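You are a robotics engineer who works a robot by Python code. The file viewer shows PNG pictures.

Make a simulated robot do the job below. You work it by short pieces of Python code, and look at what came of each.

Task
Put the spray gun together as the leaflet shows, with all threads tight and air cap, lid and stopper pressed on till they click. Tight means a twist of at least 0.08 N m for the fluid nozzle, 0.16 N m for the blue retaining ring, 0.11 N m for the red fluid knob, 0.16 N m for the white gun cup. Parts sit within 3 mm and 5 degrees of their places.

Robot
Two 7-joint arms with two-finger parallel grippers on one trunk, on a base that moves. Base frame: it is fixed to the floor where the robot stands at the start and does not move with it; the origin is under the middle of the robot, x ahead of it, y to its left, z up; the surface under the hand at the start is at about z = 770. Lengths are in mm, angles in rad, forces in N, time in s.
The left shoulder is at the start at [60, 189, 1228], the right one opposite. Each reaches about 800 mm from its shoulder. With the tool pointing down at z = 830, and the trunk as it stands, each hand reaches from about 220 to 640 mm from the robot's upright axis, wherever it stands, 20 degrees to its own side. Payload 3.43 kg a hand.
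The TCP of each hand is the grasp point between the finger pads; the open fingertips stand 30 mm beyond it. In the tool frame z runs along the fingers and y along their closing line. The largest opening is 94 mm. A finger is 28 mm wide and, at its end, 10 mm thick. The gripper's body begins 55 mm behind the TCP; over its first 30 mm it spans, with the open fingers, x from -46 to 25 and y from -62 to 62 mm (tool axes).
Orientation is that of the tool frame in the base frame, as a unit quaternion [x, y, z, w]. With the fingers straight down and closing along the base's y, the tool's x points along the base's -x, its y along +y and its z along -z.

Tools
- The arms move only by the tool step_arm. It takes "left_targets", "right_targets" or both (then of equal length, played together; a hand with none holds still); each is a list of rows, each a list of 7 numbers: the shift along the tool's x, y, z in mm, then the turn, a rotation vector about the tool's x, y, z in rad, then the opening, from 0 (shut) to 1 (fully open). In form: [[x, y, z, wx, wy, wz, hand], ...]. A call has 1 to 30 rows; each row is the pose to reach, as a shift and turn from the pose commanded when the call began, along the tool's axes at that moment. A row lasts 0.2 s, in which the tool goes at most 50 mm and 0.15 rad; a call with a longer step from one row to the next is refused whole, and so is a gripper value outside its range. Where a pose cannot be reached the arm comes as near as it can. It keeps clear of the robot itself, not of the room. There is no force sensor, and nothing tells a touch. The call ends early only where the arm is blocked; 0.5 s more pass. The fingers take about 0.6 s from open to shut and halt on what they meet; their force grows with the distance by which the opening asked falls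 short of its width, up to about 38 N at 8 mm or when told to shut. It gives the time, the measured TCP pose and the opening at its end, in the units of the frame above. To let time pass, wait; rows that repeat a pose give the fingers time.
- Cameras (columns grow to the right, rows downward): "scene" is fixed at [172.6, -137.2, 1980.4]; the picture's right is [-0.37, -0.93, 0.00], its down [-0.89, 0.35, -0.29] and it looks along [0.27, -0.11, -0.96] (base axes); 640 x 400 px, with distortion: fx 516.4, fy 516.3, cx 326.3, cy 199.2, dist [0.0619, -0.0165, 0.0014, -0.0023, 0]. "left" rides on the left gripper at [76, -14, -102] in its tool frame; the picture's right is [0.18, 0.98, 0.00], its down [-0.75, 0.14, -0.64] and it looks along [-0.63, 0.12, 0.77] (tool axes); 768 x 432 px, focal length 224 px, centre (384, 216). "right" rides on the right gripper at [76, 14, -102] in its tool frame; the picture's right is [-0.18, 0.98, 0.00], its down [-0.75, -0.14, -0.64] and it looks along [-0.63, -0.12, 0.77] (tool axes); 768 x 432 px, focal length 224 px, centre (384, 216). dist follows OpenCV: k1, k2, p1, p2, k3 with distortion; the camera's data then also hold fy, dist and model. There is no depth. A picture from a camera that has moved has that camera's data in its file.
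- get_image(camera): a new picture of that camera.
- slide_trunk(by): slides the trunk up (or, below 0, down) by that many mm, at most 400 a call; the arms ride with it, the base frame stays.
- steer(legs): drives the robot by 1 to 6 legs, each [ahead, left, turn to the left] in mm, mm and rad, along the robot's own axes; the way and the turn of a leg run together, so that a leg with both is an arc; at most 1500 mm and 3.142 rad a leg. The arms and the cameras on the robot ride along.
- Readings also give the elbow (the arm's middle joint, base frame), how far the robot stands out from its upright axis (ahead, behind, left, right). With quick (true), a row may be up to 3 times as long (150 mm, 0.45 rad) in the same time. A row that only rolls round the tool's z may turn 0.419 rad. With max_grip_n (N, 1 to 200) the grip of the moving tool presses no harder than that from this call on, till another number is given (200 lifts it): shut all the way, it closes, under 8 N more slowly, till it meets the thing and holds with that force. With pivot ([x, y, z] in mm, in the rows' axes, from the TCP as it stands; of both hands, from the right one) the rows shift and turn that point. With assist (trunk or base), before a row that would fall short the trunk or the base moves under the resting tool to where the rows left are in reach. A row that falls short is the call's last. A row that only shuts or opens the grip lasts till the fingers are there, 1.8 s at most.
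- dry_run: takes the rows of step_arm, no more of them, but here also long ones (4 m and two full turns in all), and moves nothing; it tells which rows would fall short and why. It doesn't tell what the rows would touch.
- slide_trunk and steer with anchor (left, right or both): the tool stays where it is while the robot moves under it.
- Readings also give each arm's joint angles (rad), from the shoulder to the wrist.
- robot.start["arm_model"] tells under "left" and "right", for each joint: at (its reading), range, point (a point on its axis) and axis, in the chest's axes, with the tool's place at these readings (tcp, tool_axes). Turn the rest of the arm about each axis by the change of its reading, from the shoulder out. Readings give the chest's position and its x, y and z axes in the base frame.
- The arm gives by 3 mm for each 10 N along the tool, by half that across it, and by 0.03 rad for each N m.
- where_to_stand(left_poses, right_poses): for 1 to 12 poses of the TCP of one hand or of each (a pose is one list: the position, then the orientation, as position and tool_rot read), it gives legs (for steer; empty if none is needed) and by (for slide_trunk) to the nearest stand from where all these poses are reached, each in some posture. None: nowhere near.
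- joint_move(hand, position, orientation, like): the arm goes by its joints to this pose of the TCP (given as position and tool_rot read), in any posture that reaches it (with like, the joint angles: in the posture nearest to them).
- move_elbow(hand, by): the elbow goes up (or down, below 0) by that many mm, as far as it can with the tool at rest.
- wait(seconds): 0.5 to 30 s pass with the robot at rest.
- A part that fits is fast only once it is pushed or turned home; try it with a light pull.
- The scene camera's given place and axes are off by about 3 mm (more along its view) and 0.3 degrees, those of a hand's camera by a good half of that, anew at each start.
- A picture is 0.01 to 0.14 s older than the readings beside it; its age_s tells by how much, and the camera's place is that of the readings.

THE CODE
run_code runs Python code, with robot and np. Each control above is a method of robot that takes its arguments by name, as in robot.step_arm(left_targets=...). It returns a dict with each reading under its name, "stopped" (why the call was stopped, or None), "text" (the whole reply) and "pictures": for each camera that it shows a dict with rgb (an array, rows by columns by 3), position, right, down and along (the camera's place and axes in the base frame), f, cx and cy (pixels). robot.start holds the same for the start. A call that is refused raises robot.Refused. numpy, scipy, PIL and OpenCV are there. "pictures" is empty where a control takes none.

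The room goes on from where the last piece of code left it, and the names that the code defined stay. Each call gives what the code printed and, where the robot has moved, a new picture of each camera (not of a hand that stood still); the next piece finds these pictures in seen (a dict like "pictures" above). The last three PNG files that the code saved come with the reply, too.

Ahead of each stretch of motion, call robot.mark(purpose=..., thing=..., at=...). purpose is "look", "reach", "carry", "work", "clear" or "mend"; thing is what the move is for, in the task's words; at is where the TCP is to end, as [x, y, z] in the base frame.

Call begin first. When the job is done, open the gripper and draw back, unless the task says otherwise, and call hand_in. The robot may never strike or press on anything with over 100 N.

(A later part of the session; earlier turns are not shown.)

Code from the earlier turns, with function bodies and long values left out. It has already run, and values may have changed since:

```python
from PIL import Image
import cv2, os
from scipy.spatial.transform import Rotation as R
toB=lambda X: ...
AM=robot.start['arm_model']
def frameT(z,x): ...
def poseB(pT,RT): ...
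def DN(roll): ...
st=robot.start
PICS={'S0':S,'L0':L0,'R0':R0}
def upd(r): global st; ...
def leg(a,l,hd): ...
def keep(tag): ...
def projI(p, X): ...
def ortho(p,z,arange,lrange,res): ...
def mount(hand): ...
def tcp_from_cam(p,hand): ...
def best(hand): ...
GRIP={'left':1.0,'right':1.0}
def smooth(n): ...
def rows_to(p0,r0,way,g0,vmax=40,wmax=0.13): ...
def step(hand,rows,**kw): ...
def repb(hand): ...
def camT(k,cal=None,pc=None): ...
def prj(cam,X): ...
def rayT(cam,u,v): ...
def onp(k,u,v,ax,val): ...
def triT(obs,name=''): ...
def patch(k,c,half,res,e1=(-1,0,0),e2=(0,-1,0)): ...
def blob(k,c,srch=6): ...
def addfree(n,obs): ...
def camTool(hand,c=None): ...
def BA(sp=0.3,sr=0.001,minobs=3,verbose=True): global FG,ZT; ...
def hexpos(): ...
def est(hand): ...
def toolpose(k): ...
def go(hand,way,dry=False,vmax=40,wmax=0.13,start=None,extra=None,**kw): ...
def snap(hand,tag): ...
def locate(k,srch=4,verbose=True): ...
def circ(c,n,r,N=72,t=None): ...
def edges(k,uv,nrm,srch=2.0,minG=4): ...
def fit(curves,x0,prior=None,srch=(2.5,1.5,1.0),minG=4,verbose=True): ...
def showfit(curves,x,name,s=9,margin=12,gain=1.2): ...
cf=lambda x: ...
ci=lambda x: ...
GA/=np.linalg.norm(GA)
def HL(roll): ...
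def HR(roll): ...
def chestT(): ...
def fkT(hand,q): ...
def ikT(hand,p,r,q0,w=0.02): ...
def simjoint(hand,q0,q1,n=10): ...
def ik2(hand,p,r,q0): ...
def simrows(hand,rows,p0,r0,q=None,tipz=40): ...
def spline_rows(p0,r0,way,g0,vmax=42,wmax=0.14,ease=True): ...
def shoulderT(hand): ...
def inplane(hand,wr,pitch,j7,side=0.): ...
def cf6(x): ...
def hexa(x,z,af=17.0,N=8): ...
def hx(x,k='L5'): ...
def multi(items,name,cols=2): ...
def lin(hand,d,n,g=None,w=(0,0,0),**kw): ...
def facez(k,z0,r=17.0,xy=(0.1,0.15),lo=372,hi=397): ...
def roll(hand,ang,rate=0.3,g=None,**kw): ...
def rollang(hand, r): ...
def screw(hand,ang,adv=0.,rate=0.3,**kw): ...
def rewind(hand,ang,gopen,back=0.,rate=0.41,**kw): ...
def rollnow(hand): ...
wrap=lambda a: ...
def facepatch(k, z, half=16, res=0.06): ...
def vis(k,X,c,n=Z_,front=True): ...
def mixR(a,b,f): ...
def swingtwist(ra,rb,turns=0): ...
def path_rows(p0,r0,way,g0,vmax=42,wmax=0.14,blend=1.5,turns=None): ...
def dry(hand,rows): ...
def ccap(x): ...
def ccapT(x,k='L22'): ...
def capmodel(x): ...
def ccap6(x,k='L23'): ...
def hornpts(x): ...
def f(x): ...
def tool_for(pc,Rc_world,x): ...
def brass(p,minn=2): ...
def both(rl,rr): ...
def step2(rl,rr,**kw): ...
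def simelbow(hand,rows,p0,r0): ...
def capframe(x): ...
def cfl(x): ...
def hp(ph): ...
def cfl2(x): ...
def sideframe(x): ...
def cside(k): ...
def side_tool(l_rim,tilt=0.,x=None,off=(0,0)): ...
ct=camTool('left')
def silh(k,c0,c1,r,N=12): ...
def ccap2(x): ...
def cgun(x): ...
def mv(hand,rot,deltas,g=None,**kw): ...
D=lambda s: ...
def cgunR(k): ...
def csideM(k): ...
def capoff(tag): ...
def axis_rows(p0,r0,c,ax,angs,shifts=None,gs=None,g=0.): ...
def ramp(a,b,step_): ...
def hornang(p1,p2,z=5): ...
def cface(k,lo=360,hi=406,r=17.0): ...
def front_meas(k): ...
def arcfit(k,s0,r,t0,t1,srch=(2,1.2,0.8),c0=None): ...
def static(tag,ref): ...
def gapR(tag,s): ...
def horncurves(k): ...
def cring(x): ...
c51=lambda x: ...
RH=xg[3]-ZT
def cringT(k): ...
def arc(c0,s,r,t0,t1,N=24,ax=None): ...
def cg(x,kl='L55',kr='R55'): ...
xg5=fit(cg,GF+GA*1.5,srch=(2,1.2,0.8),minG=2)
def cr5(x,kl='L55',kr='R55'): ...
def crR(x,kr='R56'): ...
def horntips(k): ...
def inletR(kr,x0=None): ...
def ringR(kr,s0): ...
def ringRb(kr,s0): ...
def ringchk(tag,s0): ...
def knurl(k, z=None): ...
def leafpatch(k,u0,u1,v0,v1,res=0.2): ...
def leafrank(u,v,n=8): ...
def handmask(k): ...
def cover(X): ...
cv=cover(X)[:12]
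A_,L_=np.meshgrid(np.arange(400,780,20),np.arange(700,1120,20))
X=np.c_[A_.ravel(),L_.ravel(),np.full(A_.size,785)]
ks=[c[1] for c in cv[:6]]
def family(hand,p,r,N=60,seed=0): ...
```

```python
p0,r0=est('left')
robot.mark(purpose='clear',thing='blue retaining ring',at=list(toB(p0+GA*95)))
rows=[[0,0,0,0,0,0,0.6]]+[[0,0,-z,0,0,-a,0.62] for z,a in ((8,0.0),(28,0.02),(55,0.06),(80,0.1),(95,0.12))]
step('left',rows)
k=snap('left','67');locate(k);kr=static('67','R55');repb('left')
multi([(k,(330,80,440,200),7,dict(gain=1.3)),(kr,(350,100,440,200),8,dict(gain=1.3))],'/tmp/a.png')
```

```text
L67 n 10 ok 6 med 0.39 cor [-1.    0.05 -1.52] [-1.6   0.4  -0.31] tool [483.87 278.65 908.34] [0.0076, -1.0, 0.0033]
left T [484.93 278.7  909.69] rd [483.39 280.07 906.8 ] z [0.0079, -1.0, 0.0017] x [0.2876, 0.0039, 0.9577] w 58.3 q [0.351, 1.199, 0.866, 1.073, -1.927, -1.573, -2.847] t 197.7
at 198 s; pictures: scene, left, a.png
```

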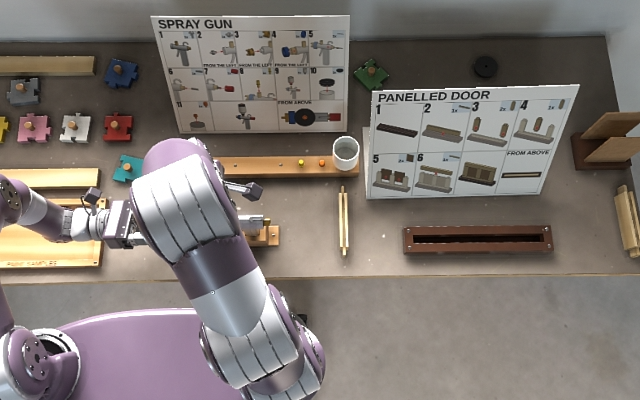

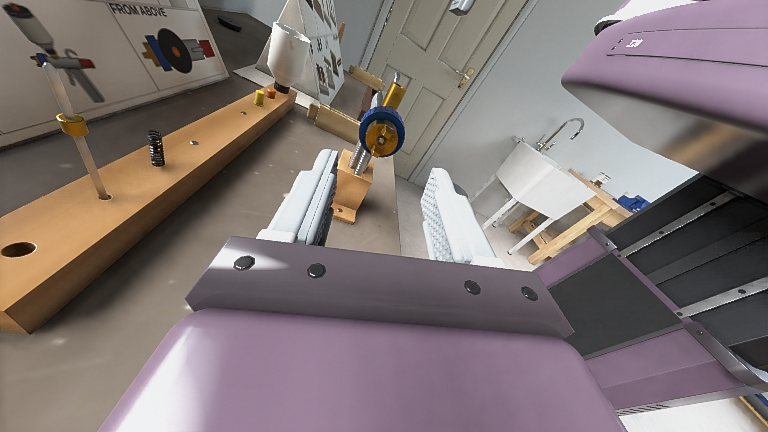

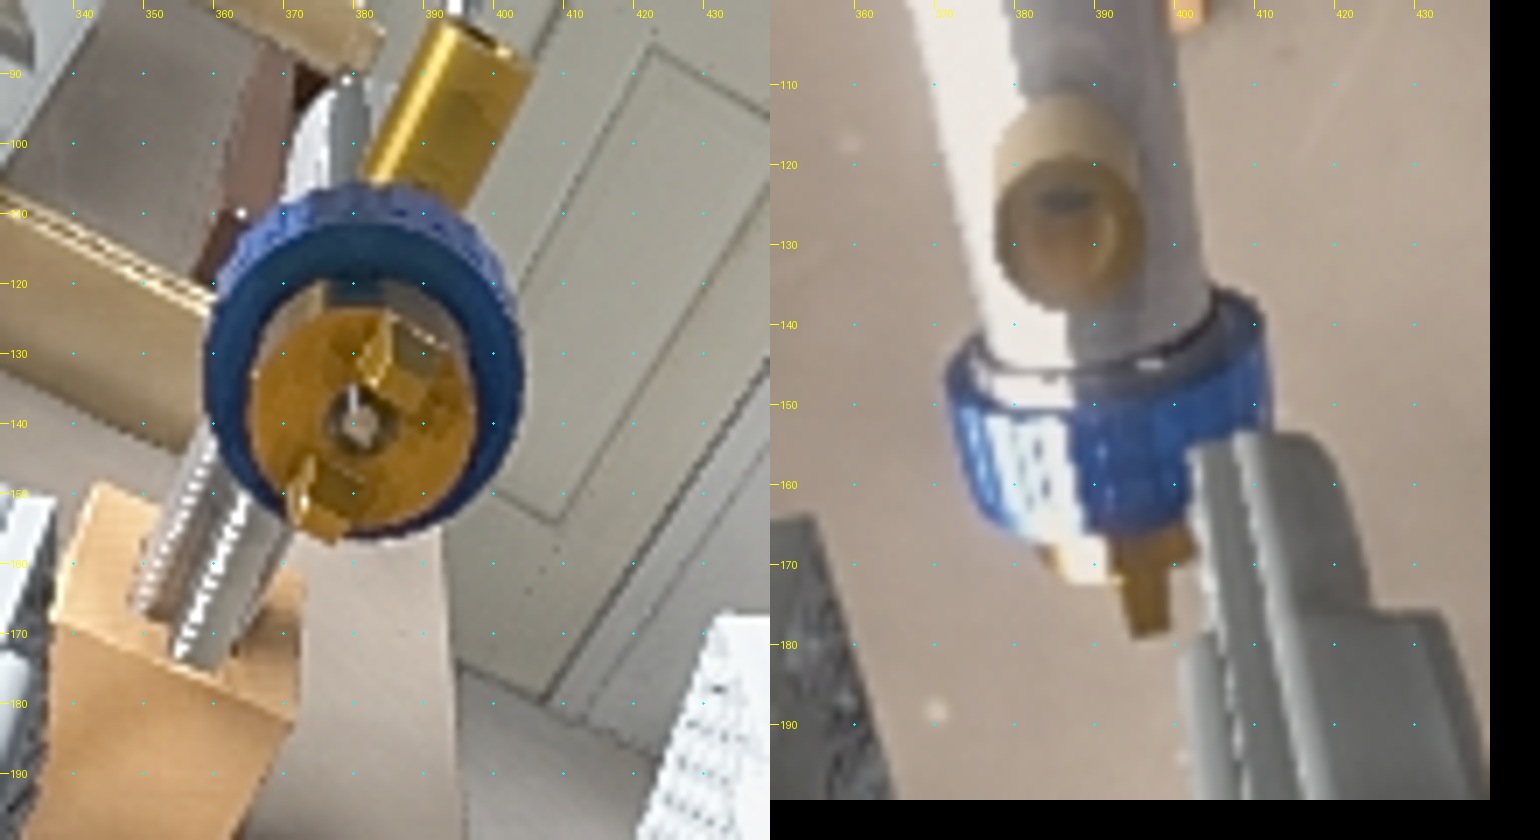

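```python
def hornW(k,ang,o):
    pts=[]
    for sg in (1,-1):
        for s,rr,w in ((28.8,(7.75,11.9),3.2),):
            for r_ in rr:
                for y in np.linspace(-w,w,4):
                    v=np.array([y,0,sg*r_]);c,s_=np.cos(ang),np.sin(ang)
                    pts.append(o+GA*s+np.array([v[0]*c-v[2]*s_,0,v[0]*s_+v[2]*c]))
    return prj(k,np.array(pts))
def cringW(x,k='L67'):
    o=x[:3];return [(k,None,circ(o+GA*18.2,GA,14.25)),(k,None,arc(o,8.1,21.36,-2.4,2.4,40)),('R67',None,arc(o,8.1,21.36,-0.6,0.1)),('R67',None,arc(o,8.1-RH,21.36,-1.9,-1.2))]
xg67=fit(cringW,xg5,srch=(2,1.5,1))
multi([('L67',(355,110,405,160),15,dict(gain=1.3,pts=hornW('L67',a,xg67))) for a in (0,np.radians(2.1))],'/tmp/a.png')
print(inletR('R67'))
Nh=np.array([654.2,247.2,802]);Nt=np.array([654.6,251.5,889.])
def needleC(ks):
    def c(x):
        t=np.array(x[:3]);h=np.array([x[3],x[4],802.]);d=(h-t)/np.linalg.norm(h-t);out=[]
        for k in ks:
            out+=[(k,None,X) for X in silh(k,t+d*3,t+d*20,x[5])]+[(k,None,X) for X in silh(k,t+d*48,t+d*80,x[6])]+[(k,None,X) for X in silh(k,t+d*(x[8]+1),t+d*(x[8]+6),x[7],6)]
            X=circ(t+d*x[8],d,x[7],36);out.append((k,None,X,vis(k,X,t+d*x[8],d)))
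        return out
    return c
ks=['L3','L4','L55','L56','L67','L15','L2','L5']
multi([(k,(*(prj(k,[Nh,Nt]).min(0)-14),*(prj(k,[Nh,Nt]).max(0)+14)),380/(np.ptp(prj(k,[Nh,Nt]),axis=0).max()+28),dict(pts=prj(k,[Nh,Nt,Nt+(Nh-Nt)*0.3]),grid=20)) for k in ks if prj(k,[Nh,Nt]).min()>-100],'/tmp/b.png',cols=4)
```

```text
fit [485.22 164.13 907.71] n [62, 40, 24, 24] rms px 0.3 sd [0.04 0.08 0.05]
[484.71 127.44]
at 198 s; pictures: a.png, b.png
```

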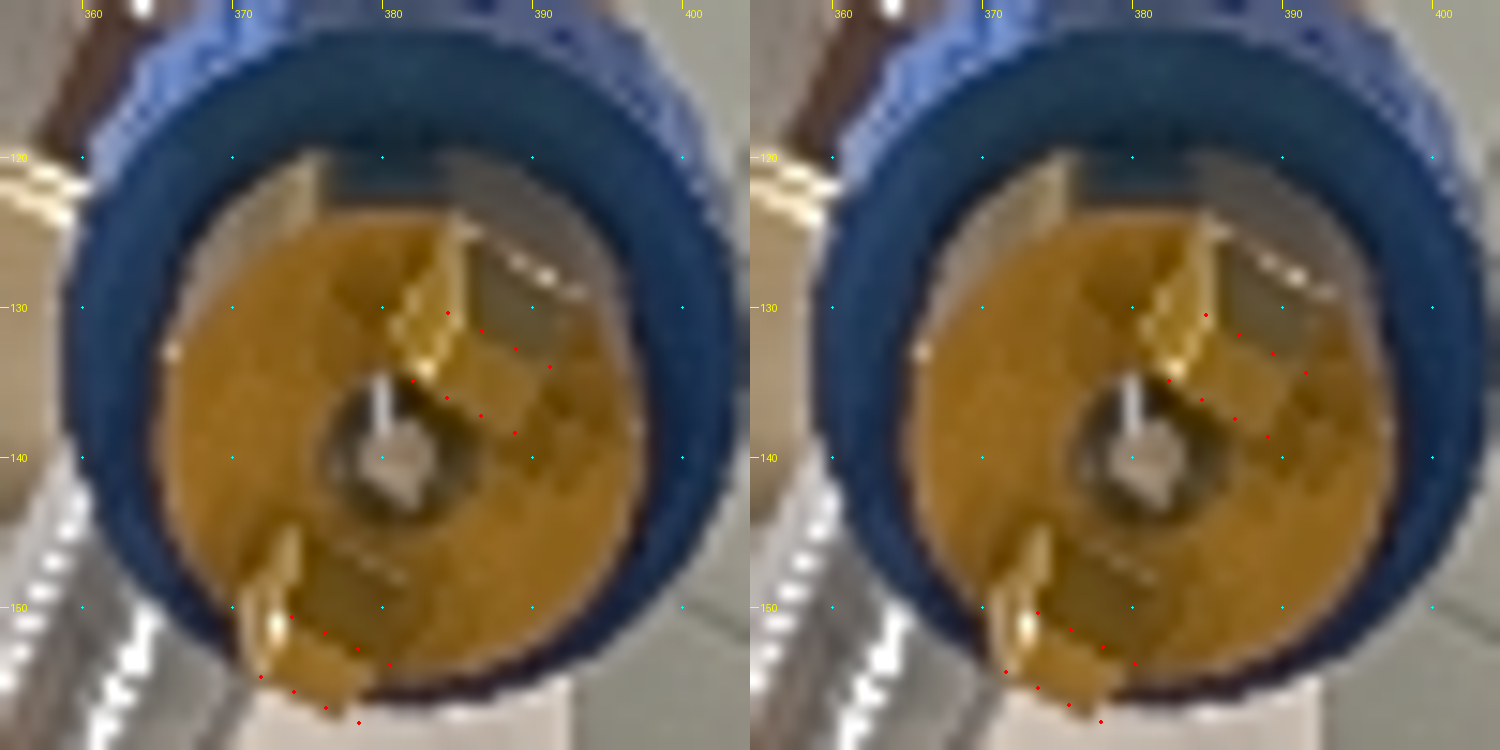

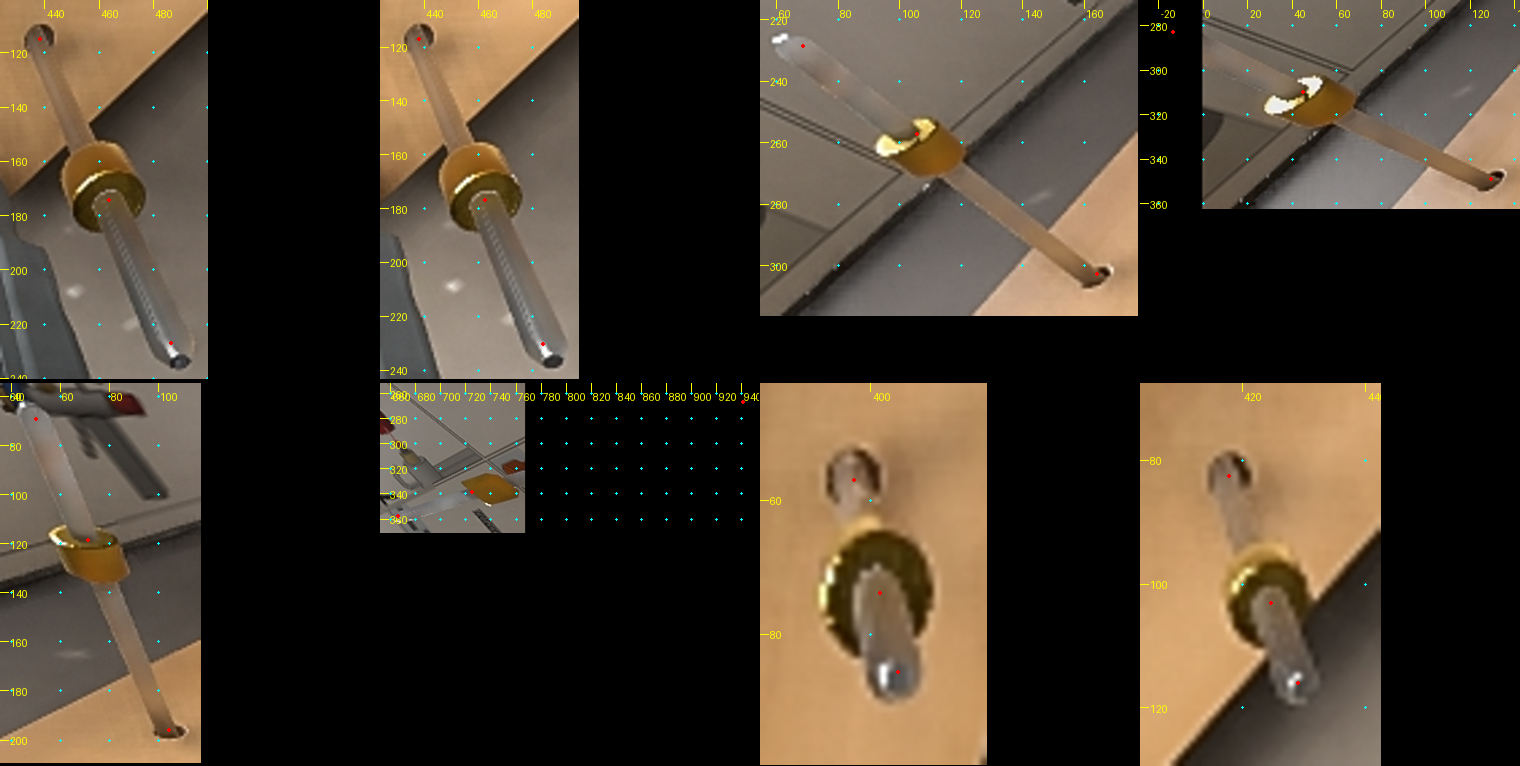

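```python
def hornrel(k,zr,ang0,show=None):
    # ring front at tool z=zr, rel s given
    xr_=fit(cringT(k),[0,0.1,zr[0],0,0],prior=[1,1,2,0.02,0.02],verbose=False)
    zt=xr_[2]-(28.8-zr[1])
    def ch(x):
        o=np.array(x[:3]);Rm=R.from_rotvec([0,0,x[3]]).as_matrix();T=lambda X:np.array(X)@Rm.T+o
        L=lambda a,b:T(np.array(a)+np.linspace(0.2,0.8,10)[:,None]*(np.array(b)-np.array(a)))
        wt,rt,ri=3.2,11.87,7.74
        out=[L([rt,-wt,0],[rt,wt,0]),L([-rt,-wt,0],[-rt,wt,0]),L([ri,-wt,0],[ri,wt,0]),L([-ri,-wt,0],[-ri,wt,0]),L([rt,wt,0],[ri,wt,0]),L([rt,-wt,0],[ri,-wt,0]),L([-rt,wt,0],[-ri,wt,0]),L([-rt,-wt,0],[-ri,-wt,0])]
        return [(k,ct,X) for X in out]
    xh=fit(ch,[xr_[0],xr_[1],zt,ang0+0.04],prior=[1,1,0.5,0.1],srch=(1.5,1.2,1),verbose=False)
    zi=xr_[2]+zr[1]+37.3
    def ci(x):
        d=np.array([np.cos(x[0]),np.sin(x[0]),0]);o=np.array([xr_[0],xr_[1],zi])+x[1]*np.array([-d[1],d[0],0])
        return [(k,ct,X) for X in silh(ct,o+d*19,o+d*35,x[2],16)]
    xi_=fit(ci,[ang0,0,8.55],prior=[0.1,0.3,0.3],srch=(2,1.5,1),verbose=False)
    print(k,'horn',np.round(xh,3),'inlet',np.round(xi_,3),'rel deg',round(np.degrees(xh[3]-xi_[0]),2))
    return (k,(345,95,430,235),5.5,dict(gain=1.3,pts=np.vstack([prj(ct,c[2])[::3] for c in ch(xh)+ci(xi_)])))
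it=[hornrel('L57',(14.3,16.75),-0.12),hornrel('L58',(14.1,11),-0.57),hornrel('L59',(13.7,10.2),0.57),hornrel('L61',(12.1,9.4),0.57),hornrel('L63',(12.7,8.6),0.57),hornrel('L65',(12.5,8.1),0.58),hornrel('L66',(11.9,8.1),0.2)]
multi([it[0],it[2],it[5],it[6]],'/tmp/a.png',cols=4)
```

```text
L57 horn [ 0.74 -0.08  2.35 -0.08] inlet [-0.1  -0.24  8.58] rel deg 1.18
L58 horn [-0.26  0.54 -4.07 -0.56] inlet [-0.58 -0.1   8.05] rel deg 1.42
L59 horn [ 0.06  0.18 -5.08  0.6 ] inlet [0.57 0.28 8.44] rel deg 1.76
L61 horn [-0.44  0.3  -7.71  0.6 ] inlet [0.56 0.51 8.35] rel deg 2.78
L63 horn [ 0.09  0.38 -7.31  0.6 ] inlet [0.57 0.08 8.07] rel deg 1.73
L65 horn [-1.24  0.23 -8.04  0.62] inlet [0.59 0.12 8.2 ] rel deg 1.66
L66 horn [ 0.03 -0.06 -9.09  0.26] inlet [ 0.22 -0.33  8.19] rel deg 2.55
at 198 s; pictures: a.png
```

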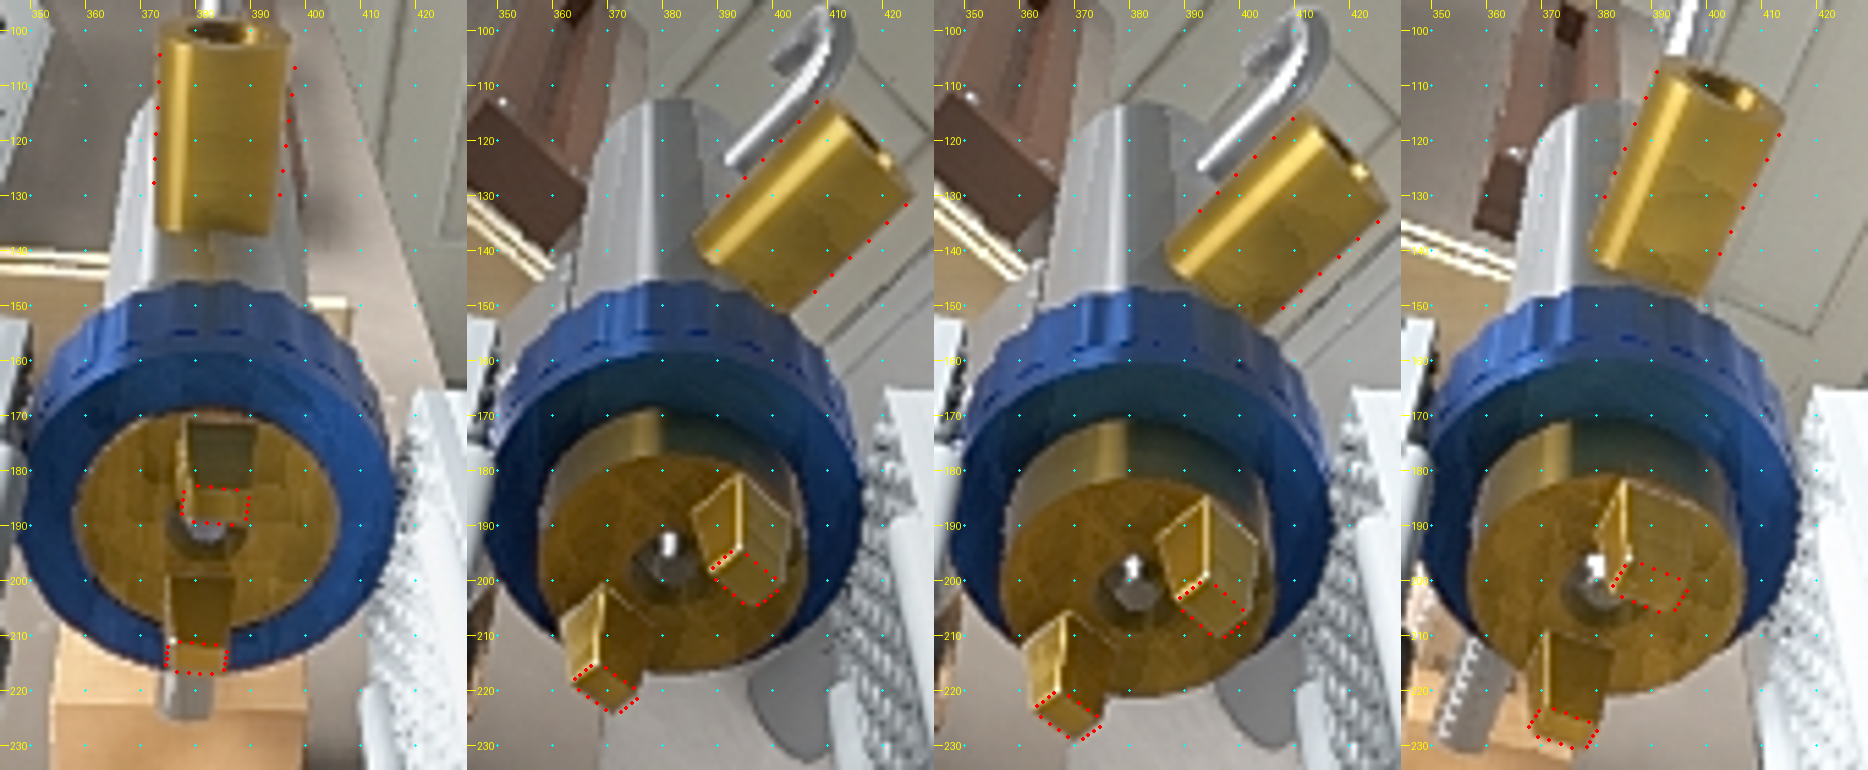

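```python
ks=['L3','L4','L55','L67','L2','L5']
Nt=triT([('L3',489.3,234.3),('L4',487.8,236.5),('L55',60.5,225.8),('L2',403.6,86.8),('L5',429.5,117)],'tail end')
Nc=triT([('L3',463.5,174.5),('L4',462.3,177),('L55',102.5,258.5),('L67',69,118),('L2',401.2,74),('L5',424,103)],'collar top')
Nh=triT([('L3',438,114.3),('L4',438,117),('L55',164.5,303.5),('L67',105,197),('L2',397.5,56.5),('L5',417.8,82)],'hole')
def needleC(ks):
    def c(x):
        t=np.array([x[0],x[1],892.]);h=np.array([x[2],x[3],802.]);d=(h-t)/np.linalg.norm(h-t);out=[]
        for k in ks:
            if k not in ('L2','L5'):
                out+=[(k,None,X) for X in silh(k,t+d*6,t+d*22,x[4])]+[(k,None,X) for X in silh(k,t+d*52,t+d*84,x[5])]+[(k,None,X) for X in silh(k,t+d*(x[7]+1),t+d*(x[7]+6),x[6],6)]
                X=circ(t+d*x[8],d,x[6],36);out.append((k,None,X,vis(k,X,t+d*x[8],d)))
            X=circ(t+d*x[7],d,x[6],36);out.append((k,None,X))
        return out
    return c
xn=fit(needleC(ks),[Nt[0],Nt[1],Nh[0],Nh[1],2,1.6,4.3,892-Nc[2],892-Nc[2]+8],srch=(2.5,1.5,1),minG=3)
showfit(needleC(['L3','L55','L67','L2']),xn,'/tmp/a.png',s=5)
Sb=np.array([654.1,197,802.]);Stp=Sb+[0,0,30]
ks2=['L3','L56','L57','L60','L66','L67','L5','L64']
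multi([(k,(*(prj(k,[Sb,Stp]).min(0)-16),*(prj(k,[Sb,Stp]).max(0)+16)),380/(np.ptp(prj(k,[Sb,Stp]),axis=0).max()+32),dict(pts=prj(k,[Sb,Stp]),grid=10,gain=1.3)) for k in ks2],'/tmp/b.png',cols=4)
```

```text
tail end [655.34 251.51 892.13] res [ 0.07  0.   -1.16  0.92  1.81 -1.63 -0.69 -0.2  -0.51 -0.31]
collar top [654.93 250.46 863.38] res [-0.79  0.07 -0.86  0.41  1.53 -1.47  0.53 -0.65 -0.69  0.32  0.12  0.  ]
hole [654.16 247.17 801.1 ] res [-0.1   0.26 -0.21 -0.49  0.45 -0.3  -0.15 -0.19  0.06  0.25  0.07  0.3 ]
fit [654.5  251.64 654.35 247.88   1.9    1.89   4.49  28.3   36.79] n [12, 12, 9, 12, 5, 5, 16, 33, 12, 12, 10, 12, 5, 6, 15, 32, 9, 0, 6, 2, 4, 0, 17, 18, 11, 12, 12, 12, 6, 6, 18, 32, 33, 36] rms px 0.38 sd [0.06 0.03 0.11 0.06 0.01 0.02 0.01 0.04 0.05]
at 198 s; pictures: a.png, b.png
```

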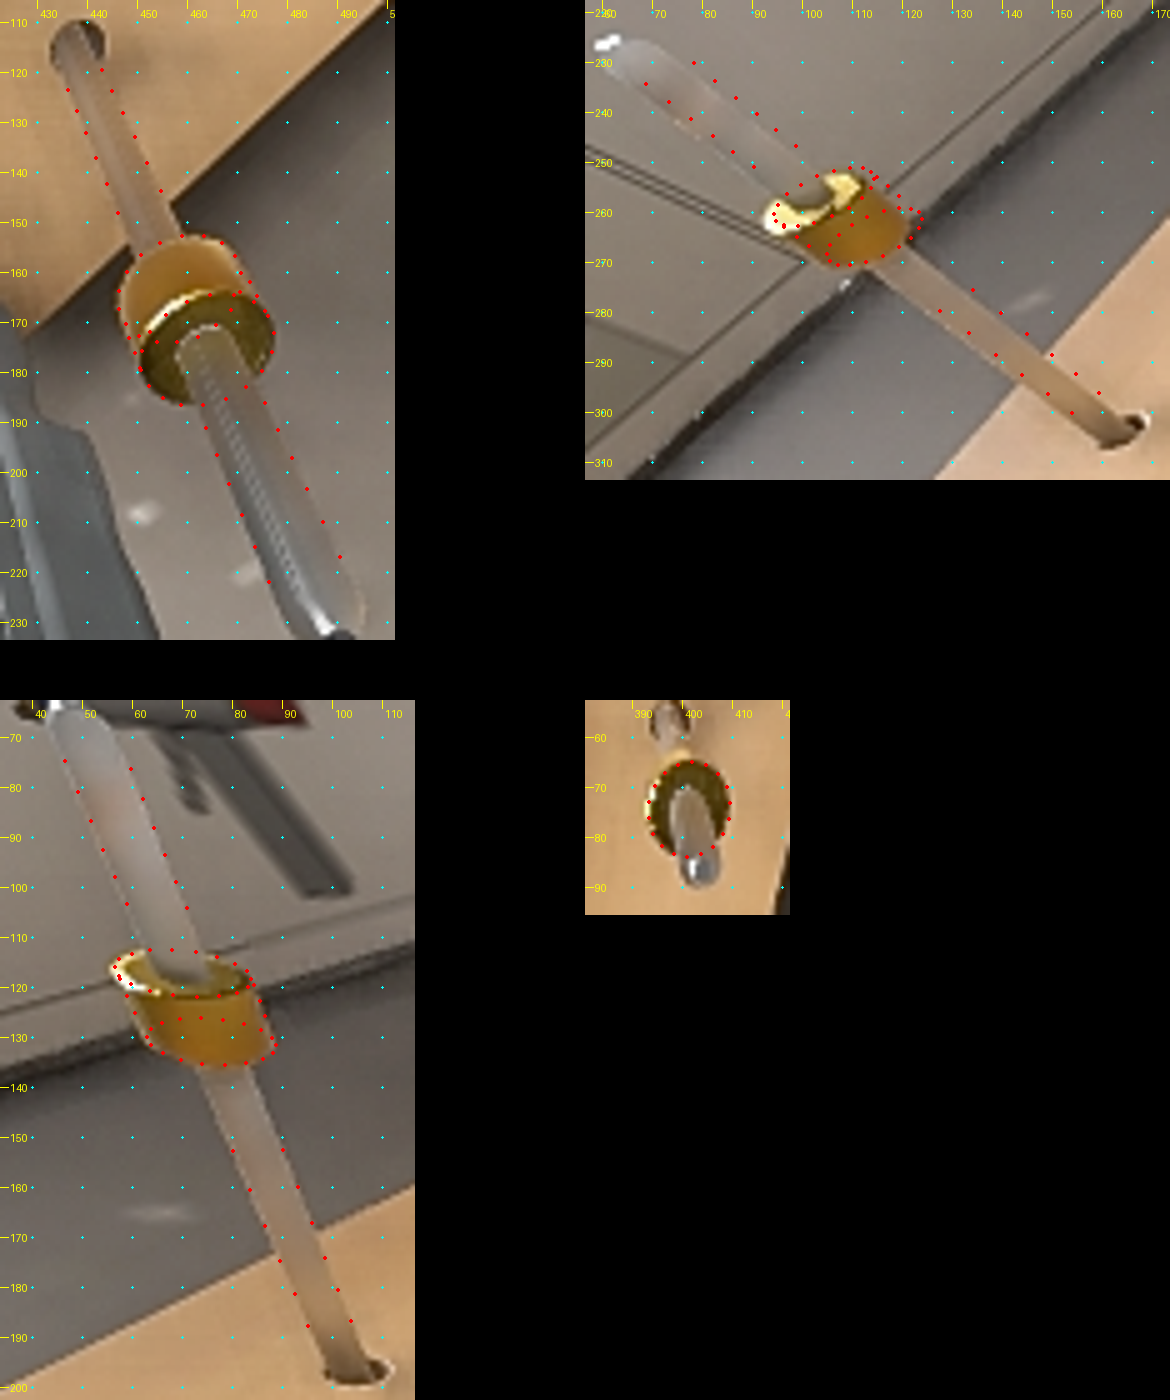

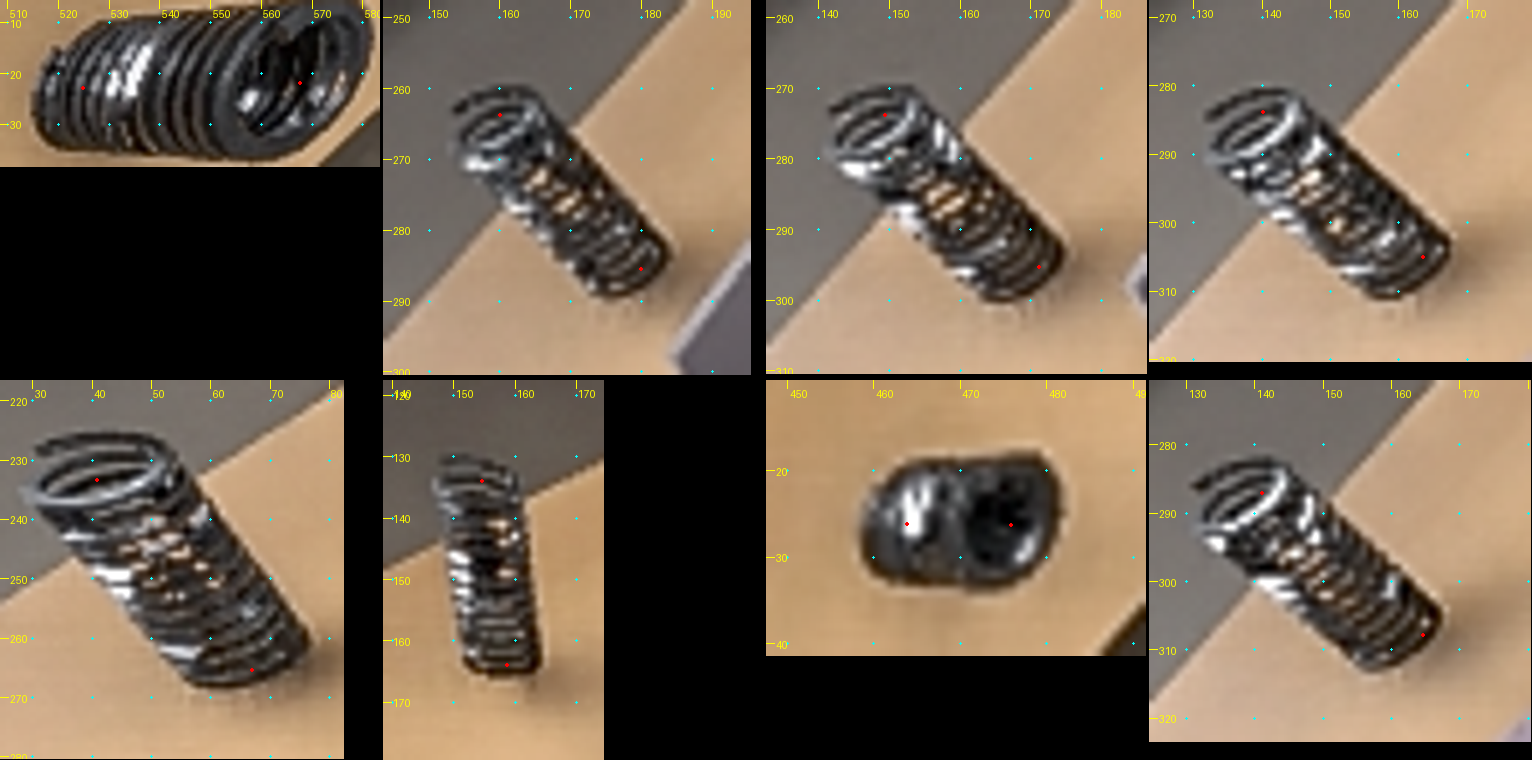

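```python
Nt=np.array([654.7,251.6,892.1]);Nh=np.array([654.3,247.7,802.]);Nd=(Nh-Nt)/np.linalg.norm(Nh-Nt)
def slant(d,xdir,phi):
    """tool frame in which direction d reads (sin phi,0,cos phi); xdir: rough camera side"""
    return frameT(d,xdir)@R.from_rotvec([0,-phi,0]).as_matrix()
def jsim(hand,q0,q1,n=10,ex=None):
    for f in np.linspace(0,1,n+1):
        q=np.array(q0)+(np.array(q1)-q0)*f;p,r,pts=fkT(hand,q)
        print(round(f,2),'tip',np.round(p+r@[0,0,28]),'cam',np.round(p+r@[90,0,-105]),'wr',np.round(pts[5]),'el',np.round(pts[3]),'' if ex is None else ('ex',np.round(p+r@ex).tolist()))
RB=np.array([485.5,48.6,907.5])
for phd in (18,21,24):
    ph=np.radians(phd);Rg=slant(Nd,[0,-1,0],ph);nt=Rg.T@Nd;tt=np.array([4,0,28.3])-15*nt;pg=Nt-Rg@tt
    for dz in (0,45):
        q,e1,e2=ik2('right',pg+[0,0,dz],Rg,np.array([-0.4,1.1,0.2,1.2,-2.6,-0.7,1.6]));print(phd,dz,q,round(e1,2),round(e2,3))
    Ri=slant(GA,[-1,0,0],ph)
    for s in (135,8):
        q,e1,e2=ik2('right',RB-GA*s-Ri@tt,Ri,np.array([0.6,1.6,0.2,1.3,-2.1,-1.5,1.7]));print('  ins',s,q,round(e1,2),round(e2,3))
ph=np.radians(21);Rg=slant(Nd,[0,-1,0],ph);nt=Rg.T@Nd;tt=np.array([4,0,28.3])-15*nt;pg=Nt-Rg@tt
ppre=pg-Nd*45
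qpre=ik2('right',ppre,Rg,np.array([-0.4,1.1,0.2,1.2,-2.6,-0.7,1.6]))[0]
jsim('right',np.array(st['right_joint angles']),qpre)
print(prj('L67',[Nt+Nd*120+[0,0,z] for z in (35,50,70)]),prj('L67',[Nt+Nd*30+[0,0,z] for z in (35,50,70)]))
```

```text
18 0 [-0.39  1.14  0.2   1.15 -2.68 -0.6   1.6 ] 0.0 0.0
18 45 [-0.39  1.02  0.2   1.22 -2.71 -0.65  1.64] 0.0 0.0
  ins 135 [ 0.93  1.54  0.2   1.32 -2.18 -1.63  1.65] 0.0 0.0
  ins 8 [ 0.66  1.51  0.21  1.66 -1.9  -1.49  1.34] 0.01 0.0
21 0 [-0.37  1.13  0.2   1.18 -2.57 -0.59  1.48] 0.0 0.0
21 45 [-0.37  1.02  0.2   1.24 -2.61 -0.63  1.53] 0.0 0.0
  ins 135 [ 0.95  1.53  0.2   1.36 -2.15 -1.6   1.62] 0.01 0.0
  ins 8 [ 0.67  1.52  0.22  1.7  -1.86 -1.49  1.3 ] 0.01 0.0
24 0 [-0.34  1.13  0.2   1.2  -2.47 -0.59  1.36] 0.01 0.0
24 45 [-0.34  1.02  0.2   1.26 -2.51 -0.63  1.42] 0.01 0.0
  ins 135 [ 0.97  1.52  0.2   1.4  -2.12 -1.58  1.59] 0.01 0.0
  ins 8 [ 0.68  1.52  0.22  1.73 -1.82 -1.49  1.25] 0.01 0.0
0.0 tip [ 487.  137. 1014.] cam [ 486.   47. 1148.] wr [ 487.  138. 1247.] el [ 352.   73. 1475.] 
0.1 tip [ 546.  140. 1011.] cam [ 520.   53. 1144.] wr [ 507.  145. 1241.] el [ 367.   79. 1465.] 
0.2 tip [ 599.  155. 1012.] cam [ 553.   63. 1136.] wr [ 526.  152. 1233.] el [ 381.   85. 1454.] 
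0.3 tip [ 643.  179. 1014.] cam [ 585.   77. 1124.] wr [ 546.  158. 1225.] el [ 395.   89. 1442.] 
0.4 tip [ 674.  208. 1016.] cam [ 612.   95. 1110.] wr [ 564.  163. 1216.] el [ 409.   94. 1429.] 
0.5 tip [ 692.  239. 1013.] cam [ 634.  113. 1094.] wr [ 582.  168. 1206.] el [ 421.   98. 1415.] 
0.6 tip [ 697.  265. 1005.] cam [ 649.  130. 1077.] wr [ 598.  172. 1195.] el [ 433.  101. 1399.] 
0.7 tip [692. 283. 991.] cam [ 657.  142. 1060.] wr [ 614.  176. 1183.] el [ 444.  104. 1384.] 
0.8 tip [680. 288. 972.] cam [ 659.  146. 1044.] wr [ 629.  179. 1171.] el [ 454.  106. 1367.] 
0.9 tip [667. 280. 948.] cam [ 657.  142. 1030.] wr [ 643.  181. 1158.] el [ 463.  108. 1350.] 
1.0 tip [655. 257. 924.] cam [ 655.  129. 1021.] wr [ 656.  183. 1145.] el [ 472.  109. 1332.] 
[[103.73 189.9 ]
 [ 98.16 173.19]
 [ 89.66 147.74]] [[ 46.66  50.43]
 [ 32.9   12.02]
 [ 10.28 -51.16]]
at 198 s; pictures: none, as the robot has not moved
```

```python
robot.mark(purpose='reach',thing='needle',at=list(toB(pg)))
P=poseB(ppre,Rg)
r=upd(robot.joint_move(hand='right',position=P[:3],orientation=P[3:],like=[float(x) for x in qpre]))
k=snap('right','68');locate(k);kl=static('68','L67');repb('right');print(ppre,Rg[:,2],Rg[:,0])
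U=prj(k,[Nt,Nh,Nt+Nd*28.3]);print(U)
multi([(k,(320,40,450,200),5,dict(gain=1.3,pts=U)),(kl,(0,0,200,210),4,dict(gain=1.3,pts=prj(kl,[Nt,Nh,Nt+Nd*28.3]),grid=20))],'/tmp/a.png')
```

```text
R68 n 15 ok 12 med 0.12 cor [0.73 0.47 1.14] [ 2.57 -1.03  0.44] tool [655.34 248.5  950.32] [-0.0069, 0.316, -0.9487]
right T [654.58 247.83 948.89] rd [654.98 248.4  949.8 ] z [-0.0078, 0.3136, -0.9495] x [-0.0053, -0.9496, -0.3135] w 28.1 q [-0.374, 1.169, -0.145, 1.464, -2.597, -0.606, 1.517] t 200.7
[654.96 247.7  950.18] [-0.    0.32 -0.95] [-0.   -0.95 -0.32]
[[378.73 140.05]
 [372.7   70.08]
 [376.51 114.25]]
at 201 s; pictures: scene, right, a.png
```

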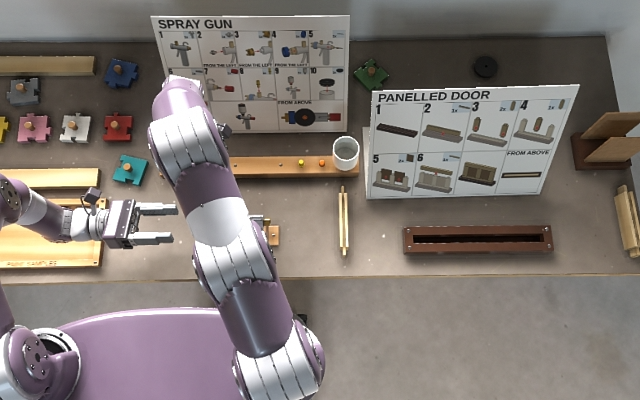

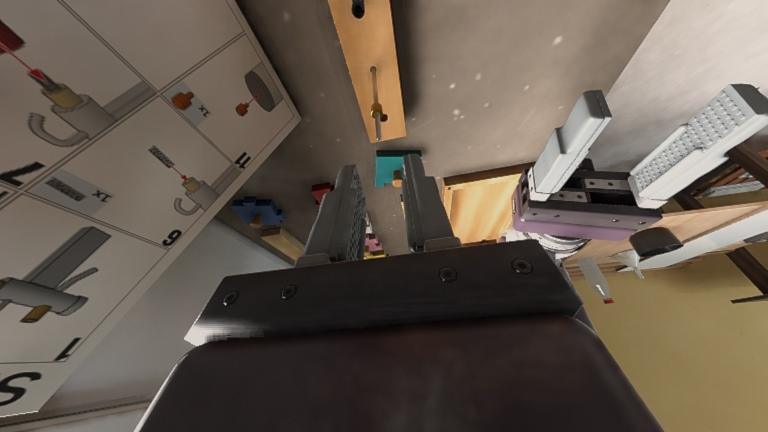

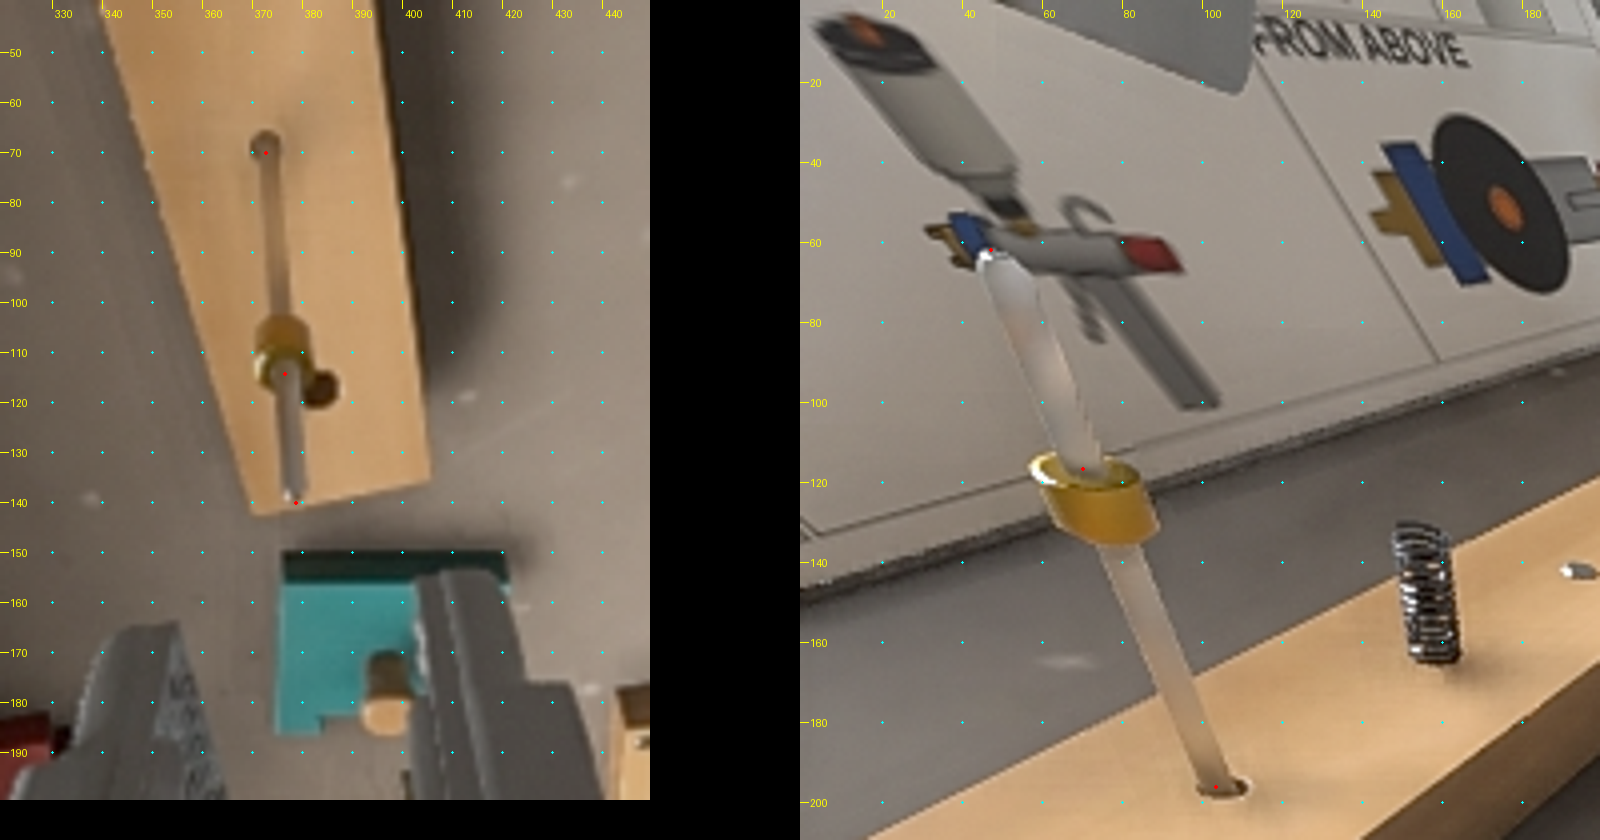

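```python
Nt=np.array([655.0,251.6,892.0]);Nh=np.array([654.3,247.7,802.]);Nd=(Nh-Nt)/np.linalg.norm(Nh-Nt)
Rg=slant(Nd,[0,-1,0],ph);nt=Rg.T@Nd;tt=np.array([4,0,28.3])-15.5*nt;pg=Nt-Rg@tt
p0,r0=toolpose('R68')
rows=path_rows(p0,r0,[(pg,Rg,0.17)],GRIP['right'],vmax=15)
rows+=[rows[-1][:6]+[0.0]]
print(np.round(rows,3))
step('right',rows,max_grip_n=25)
k=snap('right','69');locate(k);kl=static('69','L67');repb('right');print(pg)
multi([(k,(320,40,450,200),5,dict(gain=1.3,pts=prj(k,[Nt,Nh,Nt+Nd*28.3]))),(kl,(0,0,200,210),4,dict(gain=1.3,pts=prj(kl,[Nt,Nh,Nt+Nd*28.3]),grid=20))],'/tmp/a.png')
```

```text
[[ 1.54 -0.01  3.85 -0.   -0.   -0.    0.29]
 [ 5.99 -0.04 14.91 -0.   -0.   -0.    0.25]
 [11.08 -0.08 27.58 -0.   -0.   -0.    0.22]
 [15.52 -0.12 38.64 -0.   -0.   -0.    0.18]
 [17.07 -0.13 42.49 -0.   -0.   -0.    0.17]
 [17.07 -0.13 42.49 -0.   -0.   -0.    0.  ]]
R69 n 19 ok 16 med 0.15 cor [ 0.38  1.26 -0.66] [ 2.2  -1.01 -1.37] tool [655.92 244.99 904.83] [-0.0065, 0.3214, -0.9469]
right T [655.32 243.59 905.24] rd [655.26 244.01 903.4 ] z [-0.0079, 0.3193, -0.9476] x [-0.0014, -0.9477, -0.3193] w 2.9 q [-0.365, 1.265, -0.113, 1.396, -2.538, -0.557, 1.438] t 203.3
[655.1  245.73 904.62]
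at 203 s; pictures: scene, right, a.png
```

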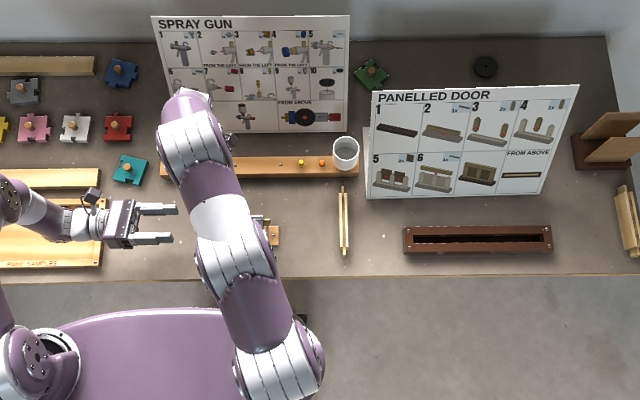

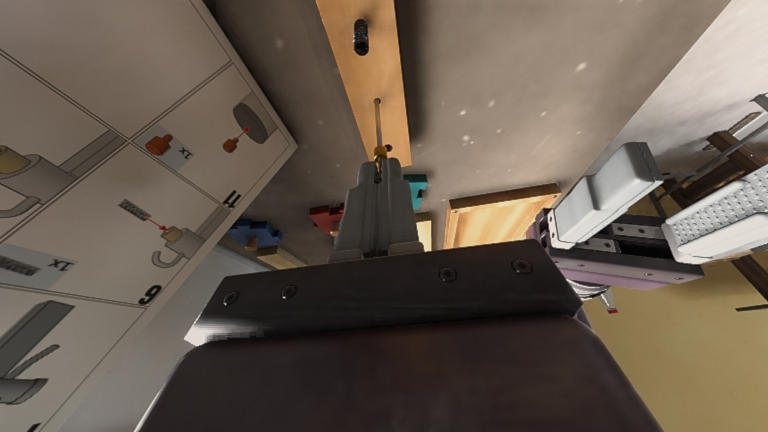

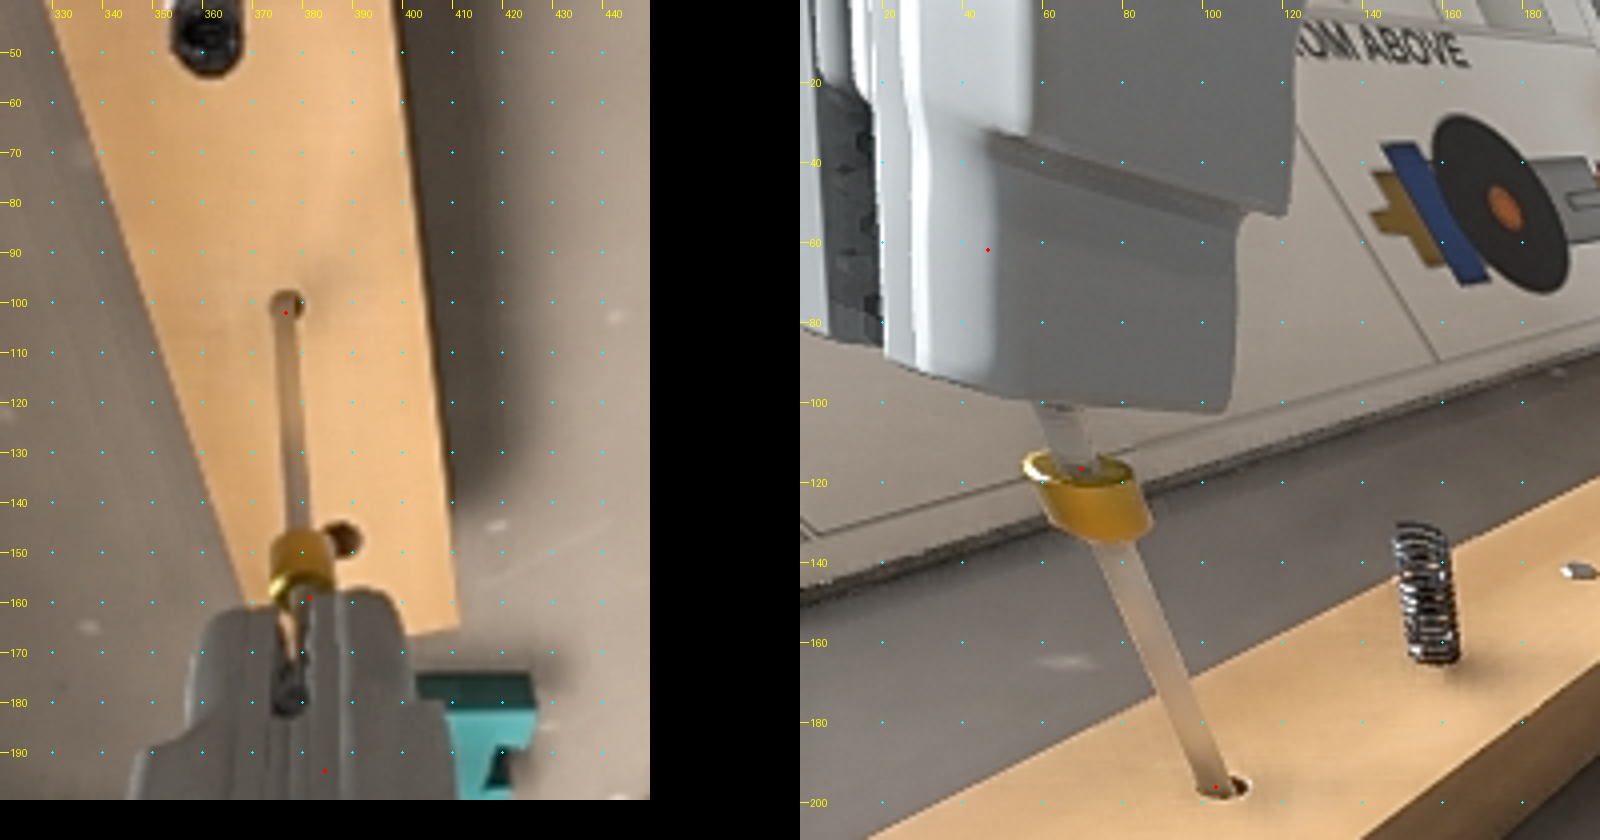

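```python
p0,r0=toolpose('R69')
robot.mark(purpose='carry',thing='needle',at=list(toB(RB-GA*40)))
mv('right',r0,[-Nd*s for s in (3,11,24,38,48,52)])
k=snap('right','70');locate(k);kl=static('70','L67');repb('right')
multi([(k,(340,60,420,190),6.5,dict(gain=1.3)),(kl,(0,0,160,210),4,dict(gain=1.3,grid=20))],'/tmp/a.png')
```

```text
R70 n 16 ok 13 med 0.18 cor [0.39 1.22 0.47] [ 2.68 -0.2  -0.5 ] tool [655.58 247.21 956.59] [-0.0046, 0.3232, -0.9463]
right T [655.12 245.8  955.83] rd [654.73 246.81 956.1 ] z [-0.0049, 0.3207, -0.9472] x [-0.0025, -0.9472, -0.3207] w 2.9 q [-0.372, 1.145, -0.129, 1.463, -2.594, -0.613, 1.511] t 204.9
at 205 s; pictures: scene, right, a.png
```

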